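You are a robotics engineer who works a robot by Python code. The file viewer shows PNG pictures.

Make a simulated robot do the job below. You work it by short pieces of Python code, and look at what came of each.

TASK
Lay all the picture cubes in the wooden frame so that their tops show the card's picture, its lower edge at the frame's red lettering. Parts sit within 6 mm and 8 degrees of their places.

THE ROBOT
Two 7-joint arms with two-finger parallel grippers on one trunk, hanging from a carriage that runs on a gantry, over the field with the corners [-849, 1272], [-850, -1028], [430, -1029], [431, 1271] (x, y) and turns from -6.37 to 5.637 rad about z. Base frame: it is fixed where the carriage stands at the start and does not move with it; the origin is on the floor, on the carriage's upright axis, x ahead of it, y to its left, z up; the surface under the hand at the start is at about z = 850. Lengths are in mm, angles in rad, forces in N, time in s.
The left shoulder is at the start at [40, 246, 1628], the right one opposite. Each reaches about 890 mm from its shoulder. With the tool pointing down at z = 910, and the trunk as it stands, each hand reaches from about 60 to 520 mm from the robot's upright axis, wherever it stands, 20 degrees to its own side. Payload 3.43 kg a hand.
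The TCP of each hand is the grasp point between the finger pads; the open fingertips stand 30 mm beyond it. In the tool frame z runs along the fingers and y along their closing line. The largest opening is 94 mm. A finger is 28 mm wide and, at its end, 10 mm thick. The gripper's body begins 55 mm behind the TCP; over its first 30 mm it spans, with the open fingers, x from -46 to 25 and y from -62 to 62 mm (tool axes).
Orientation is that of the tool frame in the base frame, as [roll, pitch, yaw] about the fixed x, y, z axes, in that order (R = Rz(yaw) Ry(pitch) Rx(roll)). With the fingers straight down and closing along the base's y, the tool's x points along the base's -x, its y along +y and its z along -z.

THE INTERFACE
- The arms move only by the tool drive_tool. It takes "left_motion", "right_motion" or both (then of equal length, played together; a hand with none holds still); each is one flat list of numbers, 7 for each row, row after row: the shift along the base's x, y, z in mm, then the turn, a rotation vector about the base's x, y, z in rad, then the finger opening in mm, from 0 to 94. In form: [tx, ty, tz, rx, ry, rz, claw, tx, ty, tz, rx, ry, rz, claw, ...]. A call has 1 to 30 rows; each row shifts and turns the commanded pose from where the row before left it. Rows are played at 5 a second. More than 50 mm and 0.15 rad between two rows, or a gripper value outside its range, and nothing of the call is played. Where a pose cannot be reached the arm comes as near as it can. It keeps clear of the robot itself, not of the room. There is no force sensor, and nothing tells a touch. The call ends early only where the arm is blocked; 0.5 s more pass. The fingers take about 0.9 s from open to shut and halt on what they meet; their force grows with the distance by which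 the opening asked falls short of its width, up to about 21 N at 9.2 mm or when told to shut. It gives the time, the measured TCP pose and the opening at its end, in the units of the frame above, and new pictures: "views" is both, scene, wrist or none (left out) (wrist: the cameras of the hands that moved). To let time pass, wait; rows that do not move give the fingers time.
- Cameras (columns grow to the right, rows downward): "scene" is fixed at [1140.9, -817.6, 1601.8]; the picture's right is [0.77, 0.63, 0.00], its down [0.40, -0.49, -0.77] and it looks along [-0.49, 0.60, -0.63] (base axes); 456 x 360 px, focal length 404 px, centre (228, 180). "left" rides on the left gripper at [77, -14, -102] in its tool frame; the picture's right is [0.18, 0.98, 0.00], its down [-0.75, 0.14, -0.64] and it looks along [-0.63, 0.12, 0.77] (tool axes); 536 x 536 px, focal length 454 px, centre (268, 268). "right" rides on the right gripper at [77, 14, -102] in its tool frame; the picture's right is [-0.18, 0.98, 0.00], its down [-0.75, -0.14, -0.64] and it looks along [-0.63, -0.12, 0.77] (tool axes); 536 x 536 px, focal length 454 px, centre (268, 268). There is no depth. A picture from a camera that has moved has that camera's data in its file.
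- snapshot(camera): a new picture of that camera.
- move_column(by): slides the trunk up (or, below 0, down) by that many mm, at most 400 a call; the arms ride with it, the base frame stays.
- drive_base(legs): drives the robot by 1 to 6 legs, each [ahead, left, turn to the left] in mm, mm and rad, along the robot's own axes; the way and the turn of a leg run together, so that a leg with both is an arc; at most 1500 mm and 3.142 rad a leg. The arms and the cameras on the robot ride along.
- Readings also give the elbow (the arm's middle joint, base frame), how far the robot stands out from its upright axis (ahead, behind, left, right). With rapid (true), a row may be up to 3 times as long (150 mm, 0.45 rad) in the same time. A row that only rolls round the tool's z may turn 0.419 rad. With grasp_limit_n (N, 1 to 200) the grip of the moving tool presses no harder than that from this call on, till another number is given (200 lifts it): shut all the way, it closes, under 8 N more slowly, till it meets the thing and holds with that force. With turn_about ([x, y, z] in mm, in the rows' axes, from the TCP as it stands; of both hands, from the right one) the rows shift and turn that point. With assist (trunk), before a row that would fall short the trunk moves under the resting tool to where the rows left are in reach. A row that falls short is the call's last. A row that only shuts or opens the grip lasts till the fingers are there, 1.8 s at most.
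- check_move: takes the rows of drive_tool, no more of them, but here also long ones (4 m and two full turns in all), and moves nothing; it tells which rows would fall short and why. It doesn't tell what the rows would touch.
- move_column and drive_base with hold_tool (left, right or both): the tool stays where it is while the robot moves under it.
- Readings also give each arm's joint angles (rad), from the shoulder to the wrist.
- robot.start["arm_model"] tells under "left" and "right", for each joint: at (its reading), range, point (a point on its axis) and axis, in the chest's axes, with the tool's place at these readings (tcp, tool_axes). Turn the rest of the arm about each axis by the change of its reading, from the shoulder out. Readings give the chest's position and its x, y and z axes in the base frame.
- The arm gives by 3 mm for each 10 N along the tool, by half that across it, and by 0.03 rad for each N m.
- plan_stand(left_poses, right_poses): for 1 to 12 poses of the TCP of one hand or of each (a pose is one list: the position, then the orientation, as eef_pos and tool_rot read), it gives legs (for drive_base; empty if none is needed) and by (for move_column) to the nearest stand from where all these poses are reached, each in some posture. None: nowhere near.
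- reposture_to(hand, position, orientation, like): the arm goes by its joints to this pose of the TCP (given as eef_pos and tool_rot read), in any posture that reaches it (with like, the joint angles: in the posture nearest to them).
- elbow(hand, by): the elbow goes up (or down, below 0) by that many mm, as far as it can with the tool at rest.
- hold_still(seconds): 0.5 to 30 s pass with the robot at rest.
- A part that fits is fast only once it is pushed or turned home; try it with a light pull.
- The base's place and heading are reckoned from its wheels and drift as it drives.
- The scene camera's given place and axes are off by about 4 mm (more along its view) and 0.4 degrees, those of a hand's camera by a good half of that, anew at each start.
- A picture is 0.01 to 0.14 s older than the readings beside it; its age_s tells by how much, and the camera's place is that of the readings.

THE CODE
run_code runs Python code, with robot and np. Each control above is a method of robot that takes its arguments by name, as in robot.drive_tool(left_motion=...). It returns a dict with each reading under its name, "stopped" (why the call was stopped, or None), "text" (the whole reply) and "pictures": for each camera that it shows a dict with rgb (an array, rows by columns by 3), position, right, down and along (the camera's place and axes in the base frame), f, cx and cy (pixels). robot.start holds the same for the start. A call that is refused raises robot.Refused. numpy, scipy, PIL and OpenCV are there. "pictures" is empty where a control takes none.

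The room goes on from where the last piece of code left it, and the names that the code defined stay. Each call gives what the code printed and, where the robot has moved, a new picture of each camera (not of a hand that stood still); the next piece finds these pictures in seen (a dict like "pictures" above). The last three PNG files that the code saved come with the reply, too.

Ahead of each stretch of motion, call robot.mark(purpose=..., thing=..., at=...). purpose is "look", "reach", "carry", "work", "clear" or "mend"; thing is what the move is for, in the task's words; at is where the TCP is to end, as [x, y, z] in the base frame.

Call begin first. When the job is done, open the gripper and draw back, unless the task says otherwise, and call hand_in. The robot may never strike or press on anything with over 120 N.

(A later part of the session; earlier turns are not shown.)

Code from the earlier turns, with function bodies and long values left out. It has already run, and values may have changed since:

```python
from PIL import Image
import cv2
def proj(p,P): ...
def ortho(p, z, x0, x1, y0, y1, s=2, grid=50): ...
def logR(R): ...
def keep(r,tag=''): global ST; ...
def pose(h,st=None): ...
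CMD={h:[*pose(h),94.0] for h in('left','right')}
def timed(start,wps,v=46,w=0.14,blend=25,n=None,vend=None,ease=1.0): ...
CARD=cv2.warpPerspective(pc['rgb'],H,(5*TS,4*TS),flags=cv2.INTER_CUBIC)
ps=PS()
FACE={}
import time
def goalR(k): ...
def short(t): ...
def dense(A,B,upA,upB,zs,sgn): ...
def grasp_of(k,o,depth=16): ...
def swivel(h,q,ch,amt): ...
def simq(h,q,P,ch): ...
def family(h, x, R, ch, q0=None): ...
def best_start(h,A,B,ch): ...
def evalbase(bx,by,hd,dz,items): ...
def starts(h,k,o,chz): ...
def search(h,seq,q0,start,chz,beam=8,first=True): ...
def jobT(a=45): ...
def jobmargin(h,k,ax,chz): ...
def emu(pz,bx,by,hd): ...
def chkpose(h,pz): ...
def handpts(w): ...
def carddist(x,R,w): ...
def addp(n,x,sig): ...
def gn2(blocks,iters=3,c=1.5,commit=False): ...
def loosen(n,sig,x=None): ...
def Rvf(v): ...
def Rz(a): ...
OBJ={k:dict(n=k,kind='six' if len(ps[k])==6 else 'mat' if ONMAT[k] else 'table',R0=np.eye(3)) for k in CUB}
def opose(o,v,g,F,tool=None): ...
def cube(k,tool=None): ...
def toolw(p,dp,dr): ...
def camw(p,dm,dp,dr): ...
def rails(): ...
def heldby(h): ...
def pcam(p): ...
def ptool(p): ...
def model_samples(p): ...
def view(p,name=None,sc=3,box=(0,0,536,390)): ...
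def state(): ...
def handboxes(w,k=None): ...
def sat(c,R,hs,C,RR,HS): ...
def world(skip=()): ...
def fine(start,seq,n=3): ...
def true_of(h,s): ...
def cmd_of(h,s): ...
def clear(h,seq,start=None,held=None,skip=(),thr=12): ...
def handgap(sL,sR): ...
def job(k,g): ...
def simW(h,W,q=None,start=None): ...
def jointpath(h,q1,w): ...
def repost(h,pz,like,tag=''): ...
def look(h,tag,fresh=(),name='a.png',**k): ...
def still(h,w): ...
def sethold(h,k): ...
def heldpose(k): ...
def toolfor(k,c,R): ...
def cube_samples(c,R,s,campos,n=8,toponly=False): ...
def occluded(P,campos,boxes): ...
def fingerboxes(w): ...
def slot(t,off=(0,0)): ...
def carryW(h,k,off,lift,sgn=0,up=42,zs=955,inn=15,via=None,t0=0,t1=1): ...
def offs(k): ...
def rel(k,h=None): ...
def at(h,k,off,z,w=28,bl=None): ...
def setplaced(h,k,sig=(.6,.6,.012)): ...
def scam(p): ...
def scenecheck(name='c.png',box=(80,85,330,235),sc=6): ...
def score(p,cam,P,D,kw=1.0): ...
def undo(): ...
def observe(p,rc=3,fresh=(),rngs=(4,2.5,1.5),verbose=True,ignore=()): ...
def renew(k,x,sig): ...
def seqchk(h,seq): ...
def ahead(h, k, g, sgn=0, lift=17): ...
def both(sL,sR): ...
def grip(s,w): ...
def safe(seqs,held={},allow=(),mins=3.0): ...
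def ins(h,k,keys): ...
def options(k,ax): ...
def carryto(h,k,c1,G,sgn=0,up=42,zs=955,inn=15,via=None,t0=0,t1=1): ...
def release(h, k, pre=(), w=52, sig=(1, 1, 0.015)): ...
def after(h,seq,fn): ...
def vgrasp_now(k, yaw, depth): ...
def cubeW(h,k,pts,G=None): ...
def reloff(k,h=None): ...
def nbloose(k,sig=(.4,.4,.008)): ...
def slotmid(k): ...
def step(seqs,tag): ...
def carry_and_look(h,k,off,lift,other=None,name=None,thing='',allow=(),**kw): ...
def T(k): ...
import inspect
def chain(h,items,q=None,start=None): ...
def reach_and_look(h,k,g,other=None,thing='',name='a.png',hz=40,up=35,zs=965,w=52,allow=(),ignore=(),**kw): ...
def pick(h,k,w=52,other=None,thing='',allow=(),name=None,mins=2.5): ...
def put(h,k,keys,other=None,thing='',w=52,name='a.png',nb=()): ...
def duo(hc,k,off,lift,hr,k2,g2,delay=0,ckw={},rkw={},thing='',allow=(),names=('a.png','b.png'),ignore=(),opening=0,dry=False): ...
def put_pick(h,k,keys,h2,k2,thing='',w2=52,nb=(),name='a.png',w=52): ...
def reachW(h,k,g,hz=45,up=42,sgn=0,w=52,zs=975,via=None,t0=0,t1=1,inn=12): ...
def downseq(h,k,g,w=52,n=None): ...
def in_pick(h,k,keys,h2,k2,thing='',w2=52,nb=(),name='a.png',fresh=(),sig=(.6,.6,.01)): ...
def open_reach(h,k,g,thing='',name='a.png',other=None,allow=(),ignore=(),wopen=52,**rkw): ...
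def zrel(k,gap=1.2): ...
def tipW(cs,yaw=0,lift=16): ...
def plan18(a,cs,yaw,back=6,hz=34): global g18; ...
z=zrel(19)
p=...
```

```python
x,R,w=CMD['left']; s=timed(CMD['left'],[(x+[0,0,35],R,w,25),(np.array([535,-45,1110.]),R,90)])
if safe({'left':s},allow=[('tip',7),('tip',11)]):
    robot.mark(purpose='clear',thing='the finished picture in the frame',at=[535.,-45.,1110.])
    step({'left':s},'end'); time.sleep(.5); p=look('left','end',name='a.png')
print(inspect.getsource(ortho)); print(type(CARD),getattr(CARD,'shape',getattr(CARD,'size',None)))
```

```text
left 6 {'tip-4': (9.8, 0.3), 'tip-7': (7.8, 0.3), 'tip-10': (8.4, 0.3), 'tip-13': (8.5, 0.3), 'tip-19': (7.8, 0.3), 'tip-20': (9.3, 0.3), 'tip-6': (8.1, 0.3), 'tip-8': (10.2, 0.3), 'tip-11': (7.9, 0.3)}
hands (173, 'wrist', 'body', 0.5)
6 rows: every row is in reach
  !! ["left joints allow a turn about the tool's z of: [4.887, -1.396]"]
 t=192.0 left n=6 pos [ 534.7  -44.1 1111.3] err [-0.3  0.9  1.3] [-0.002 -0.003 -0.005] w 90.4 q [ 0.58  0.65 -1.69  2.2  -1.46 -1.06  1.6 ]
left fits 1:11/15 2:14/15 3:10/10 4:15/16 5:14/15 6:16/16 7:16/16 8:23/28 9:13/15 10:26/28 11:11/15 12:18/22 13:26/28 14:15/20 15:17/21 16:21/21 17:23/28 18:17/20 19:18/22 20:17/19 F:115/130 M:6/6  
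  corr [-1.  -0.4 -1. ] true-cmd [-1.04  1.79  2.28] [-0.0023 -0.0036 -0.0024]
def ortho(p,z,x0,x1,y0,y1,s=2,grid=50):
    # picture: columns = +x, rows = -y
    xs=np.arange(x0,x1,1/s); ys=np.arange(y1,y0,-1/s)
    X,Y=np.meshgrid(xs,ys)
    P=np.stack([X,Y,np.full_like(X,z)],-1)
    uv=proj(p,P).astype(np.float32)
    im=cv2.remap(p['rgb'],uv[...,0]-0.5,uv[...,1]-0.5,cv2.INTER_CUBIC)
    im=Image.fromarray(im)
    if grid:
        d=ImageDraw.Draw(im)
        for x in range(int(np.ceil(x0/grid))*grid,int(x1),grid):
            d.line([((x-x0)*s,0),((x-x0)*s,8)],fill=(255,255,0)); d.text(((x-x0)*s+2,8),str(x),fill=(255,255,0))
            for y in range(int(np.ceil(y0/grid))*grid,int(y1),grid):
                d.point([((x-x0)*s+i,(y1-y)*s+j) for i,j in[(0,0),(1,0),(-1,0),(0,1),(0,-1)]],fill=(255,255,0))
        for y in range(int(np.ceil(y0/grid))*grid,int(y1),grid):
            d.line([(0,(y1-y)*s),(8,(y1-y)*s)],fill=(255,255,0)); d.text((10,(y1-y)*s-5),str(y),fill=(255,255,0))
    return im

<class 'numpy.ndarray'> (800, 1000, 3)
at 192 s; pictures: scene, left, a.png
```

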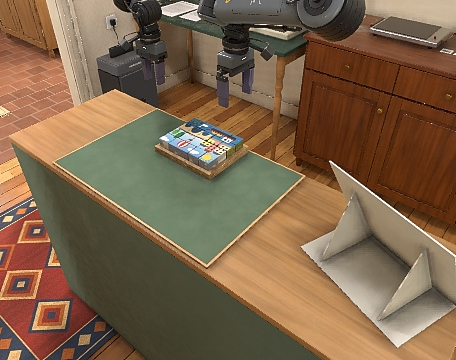

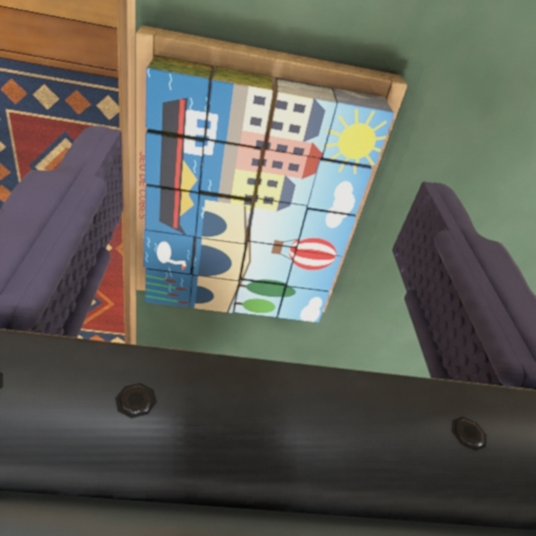

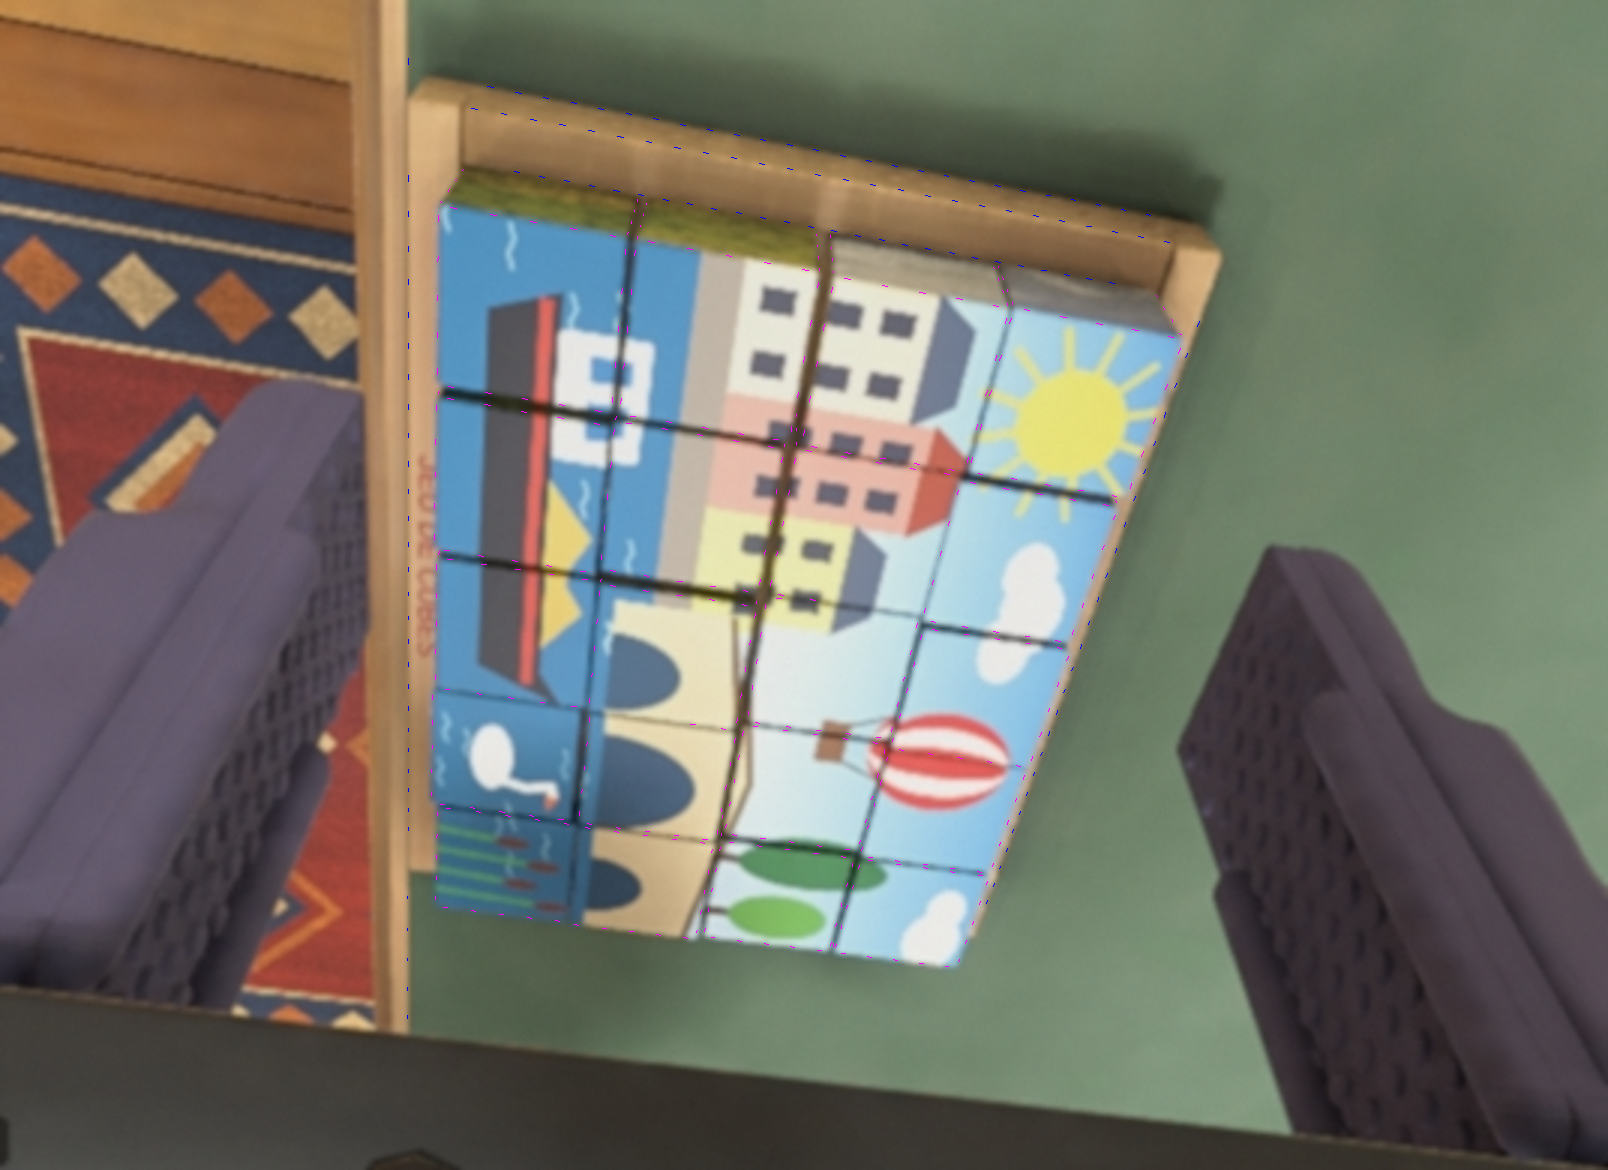

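```python
cam=pcam(p); F=ps['F']
u=np.linspace(-112,112,896); v=np.linspace(-92,108,800); U,V=np.meshgrid(u,v)
P=np.stack([F[0]-U,F[1]+V,np.full_like(U,F[7]+39.9)],-1); uv=proj(cam,P.reshape(-1,3)).reshape(*U.shape,2).astype(np.float32)
im=cv2.remap(p['rgb'],uv[...,0]-.5,uv[...,1]-.5,cv2.INTER_CUBIC)
cd=np.full_like(im,255); cc=cv2.resize(CARD,(820,656),interpolation=cv2.INTER_AREA); cd[40:696,38:858]=cc
Image.fromarray(np.hstack([im,cd])).save('cmp.png')
rows=[]
for k in sorted([k for k in OBJ if OBJ[k]['kind']=='frame'],key=lambda k:FACE[k]['t']):
    o=reloff(k); a=np.degrees(logR(cube(k)[1]@goalR(k).T)[2]); rows.append((np.hypot(*o[:2]),abs(a))); print(rel(k))
print(len(rows),np.max(rows,0)); print(ST['left_width'],ST['right_width'],pose('left')[0],pose('right')[0])
q=robot.snapshot(camera='scene'); a=q['pictures']['scene']['rgb']; b=robot.start['pictures']['scene']['rgb']
Image.fromarray(np.hstack([b,a])).resize((1824,720),Image.BICUBIC).save('sc.png')
```

```text
cube 17 (0, 0) off [ 0.77 -0.74 -0.08] turn(deg) [ 0.  0. -0.]
cube 16 (0, 1) off [-0.32  0.51 -0.08] turn(deg) [0.   0.   0.01]
cube 14 (0, 2) off [-0.74 -0.47 -0.08] turn(deg) [0.   0.   0.14]
cube 1 (0, 3) off [ 0.02 -0.29 -0.08] turn(deg) [ 0.    0.   -0.07]
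cube 15 (0, 4) off [ 0.37 -0.57 -0.08] turn(deg) [ 0.    0.   -0.45]
cube 8 (1, 0) off [ 0.47 -1.28 -0.08] turn(deg) [ 0.    0.   -0.15]
cube 11 (1, 1) off [ 0.82 -0.39 -0.08] turn(deg) [ 0.    0.   -0.11]
cube 6 (1, 2) off [ 1.82 -0.48 -0.08] turn(deg) [0.   0.   1.37]
cube 18 (1, 3) off [ 1.96 -0.57 -0.08] turn(deg) [0.   0.   0.17]
cube 12 (1, 4) off [ 0.62 -0.21 -0.08] turn(deg) [0.   0.   0.09]
cube 13 (2, 0) off [ 0.66  0.36 -0.08] turn(deg) [0.   0.   0.24]
cube 19 (2, 1) off [ 0.32  1.08 -0.08] turn(deg) [0.   0.   0.02]
cube 20 (2, 2) off [-2.16  0.57 -0.08] turn(deg) [0.   0.   0.45]
cube 5 (2, 3) off [-1.11 -0.04 -0.08] turn(deg) [ 0.    0.   -0.23]
cube 2 (2, 4) off [-1.    0.51 -0.08] turn(deg) [ 0.   0.  -0.1]
cube 10 (3, 0) off [ 0.43  0.89 -0.08] turn(deg) [0.  0.  0.4]
cube 7 (3, 1) off [-1.04  0.9  -0.08] turn(deg) [ 0.    0.   -0.23]
cube 4 (3, 2) off [-1.69  0.14 -0.08] turn(deg) [0.   0.   0.18]
cube 3 (3, 3) off [-0.81  0.71 -0.08] turn(deg) [ 0.    0.   -0.01]
cube 9 (3, 4) off [-0.37 -1.   -0.08] turn(deg) [ 0.    0.   -0.14]
20 [2.23168786 1.36638185]
90.4 50.5 [ 534.7  -44.1 1111.3] [ 167.6   -9.1 1039.3]
at 192 s; pictures: cmp.png, sc.png
```

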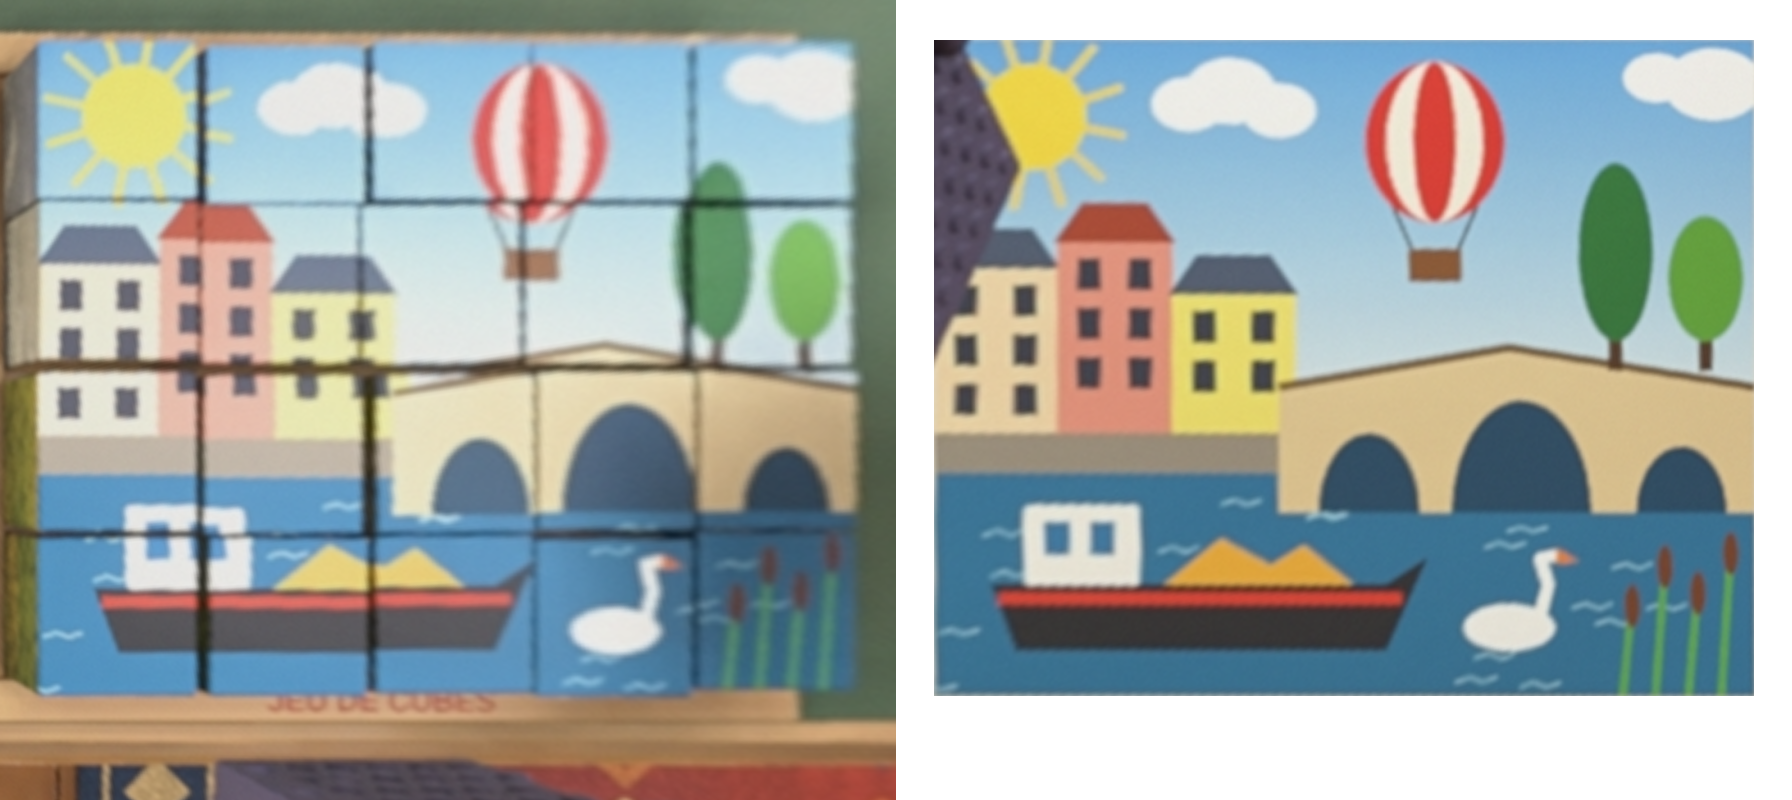

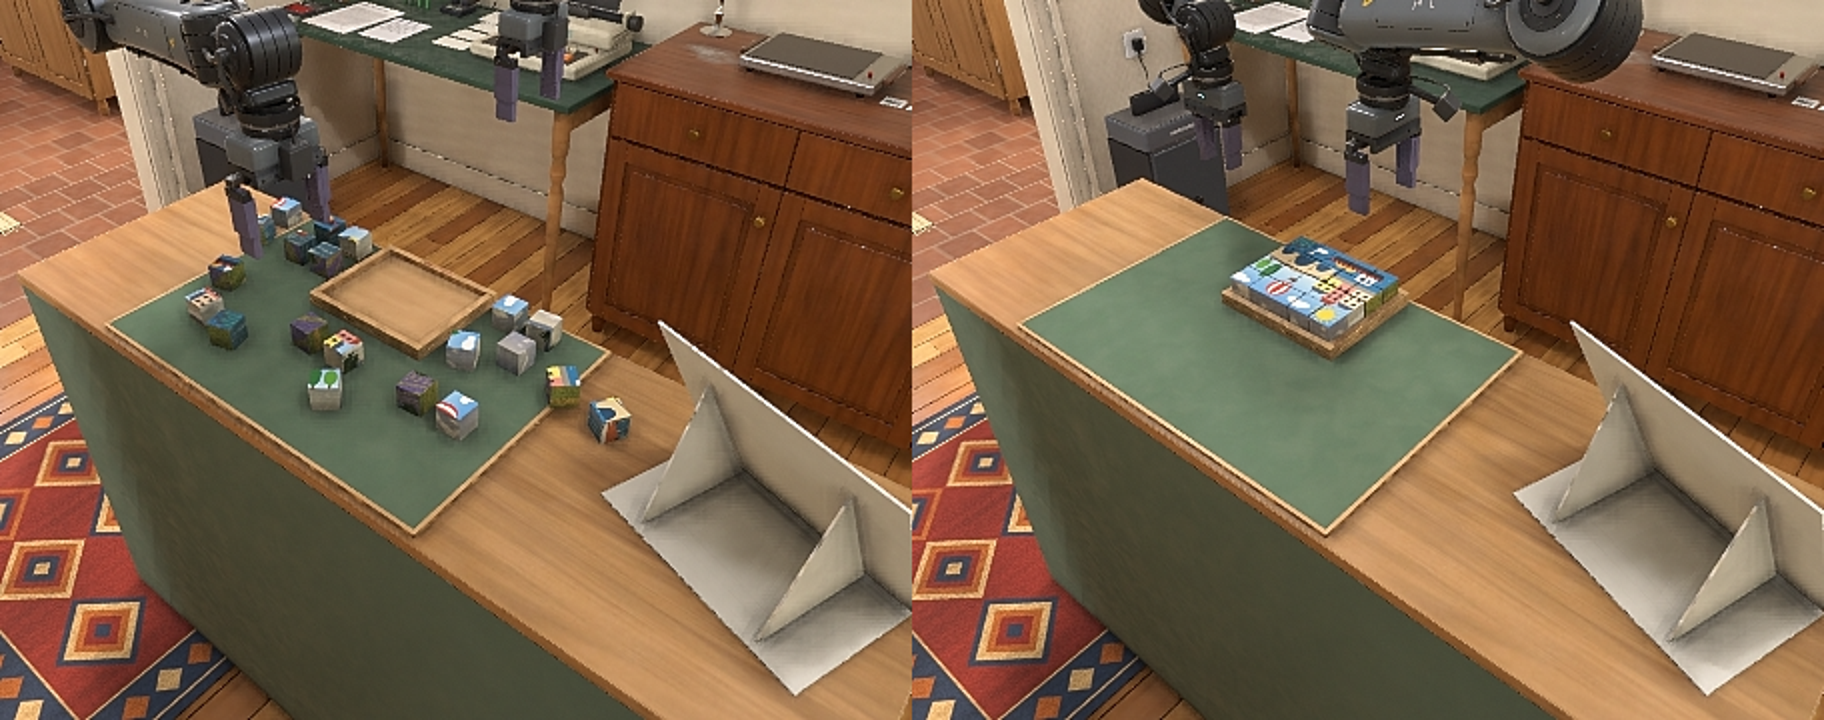

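Request:
hand_in()

```text
Handed in.
```

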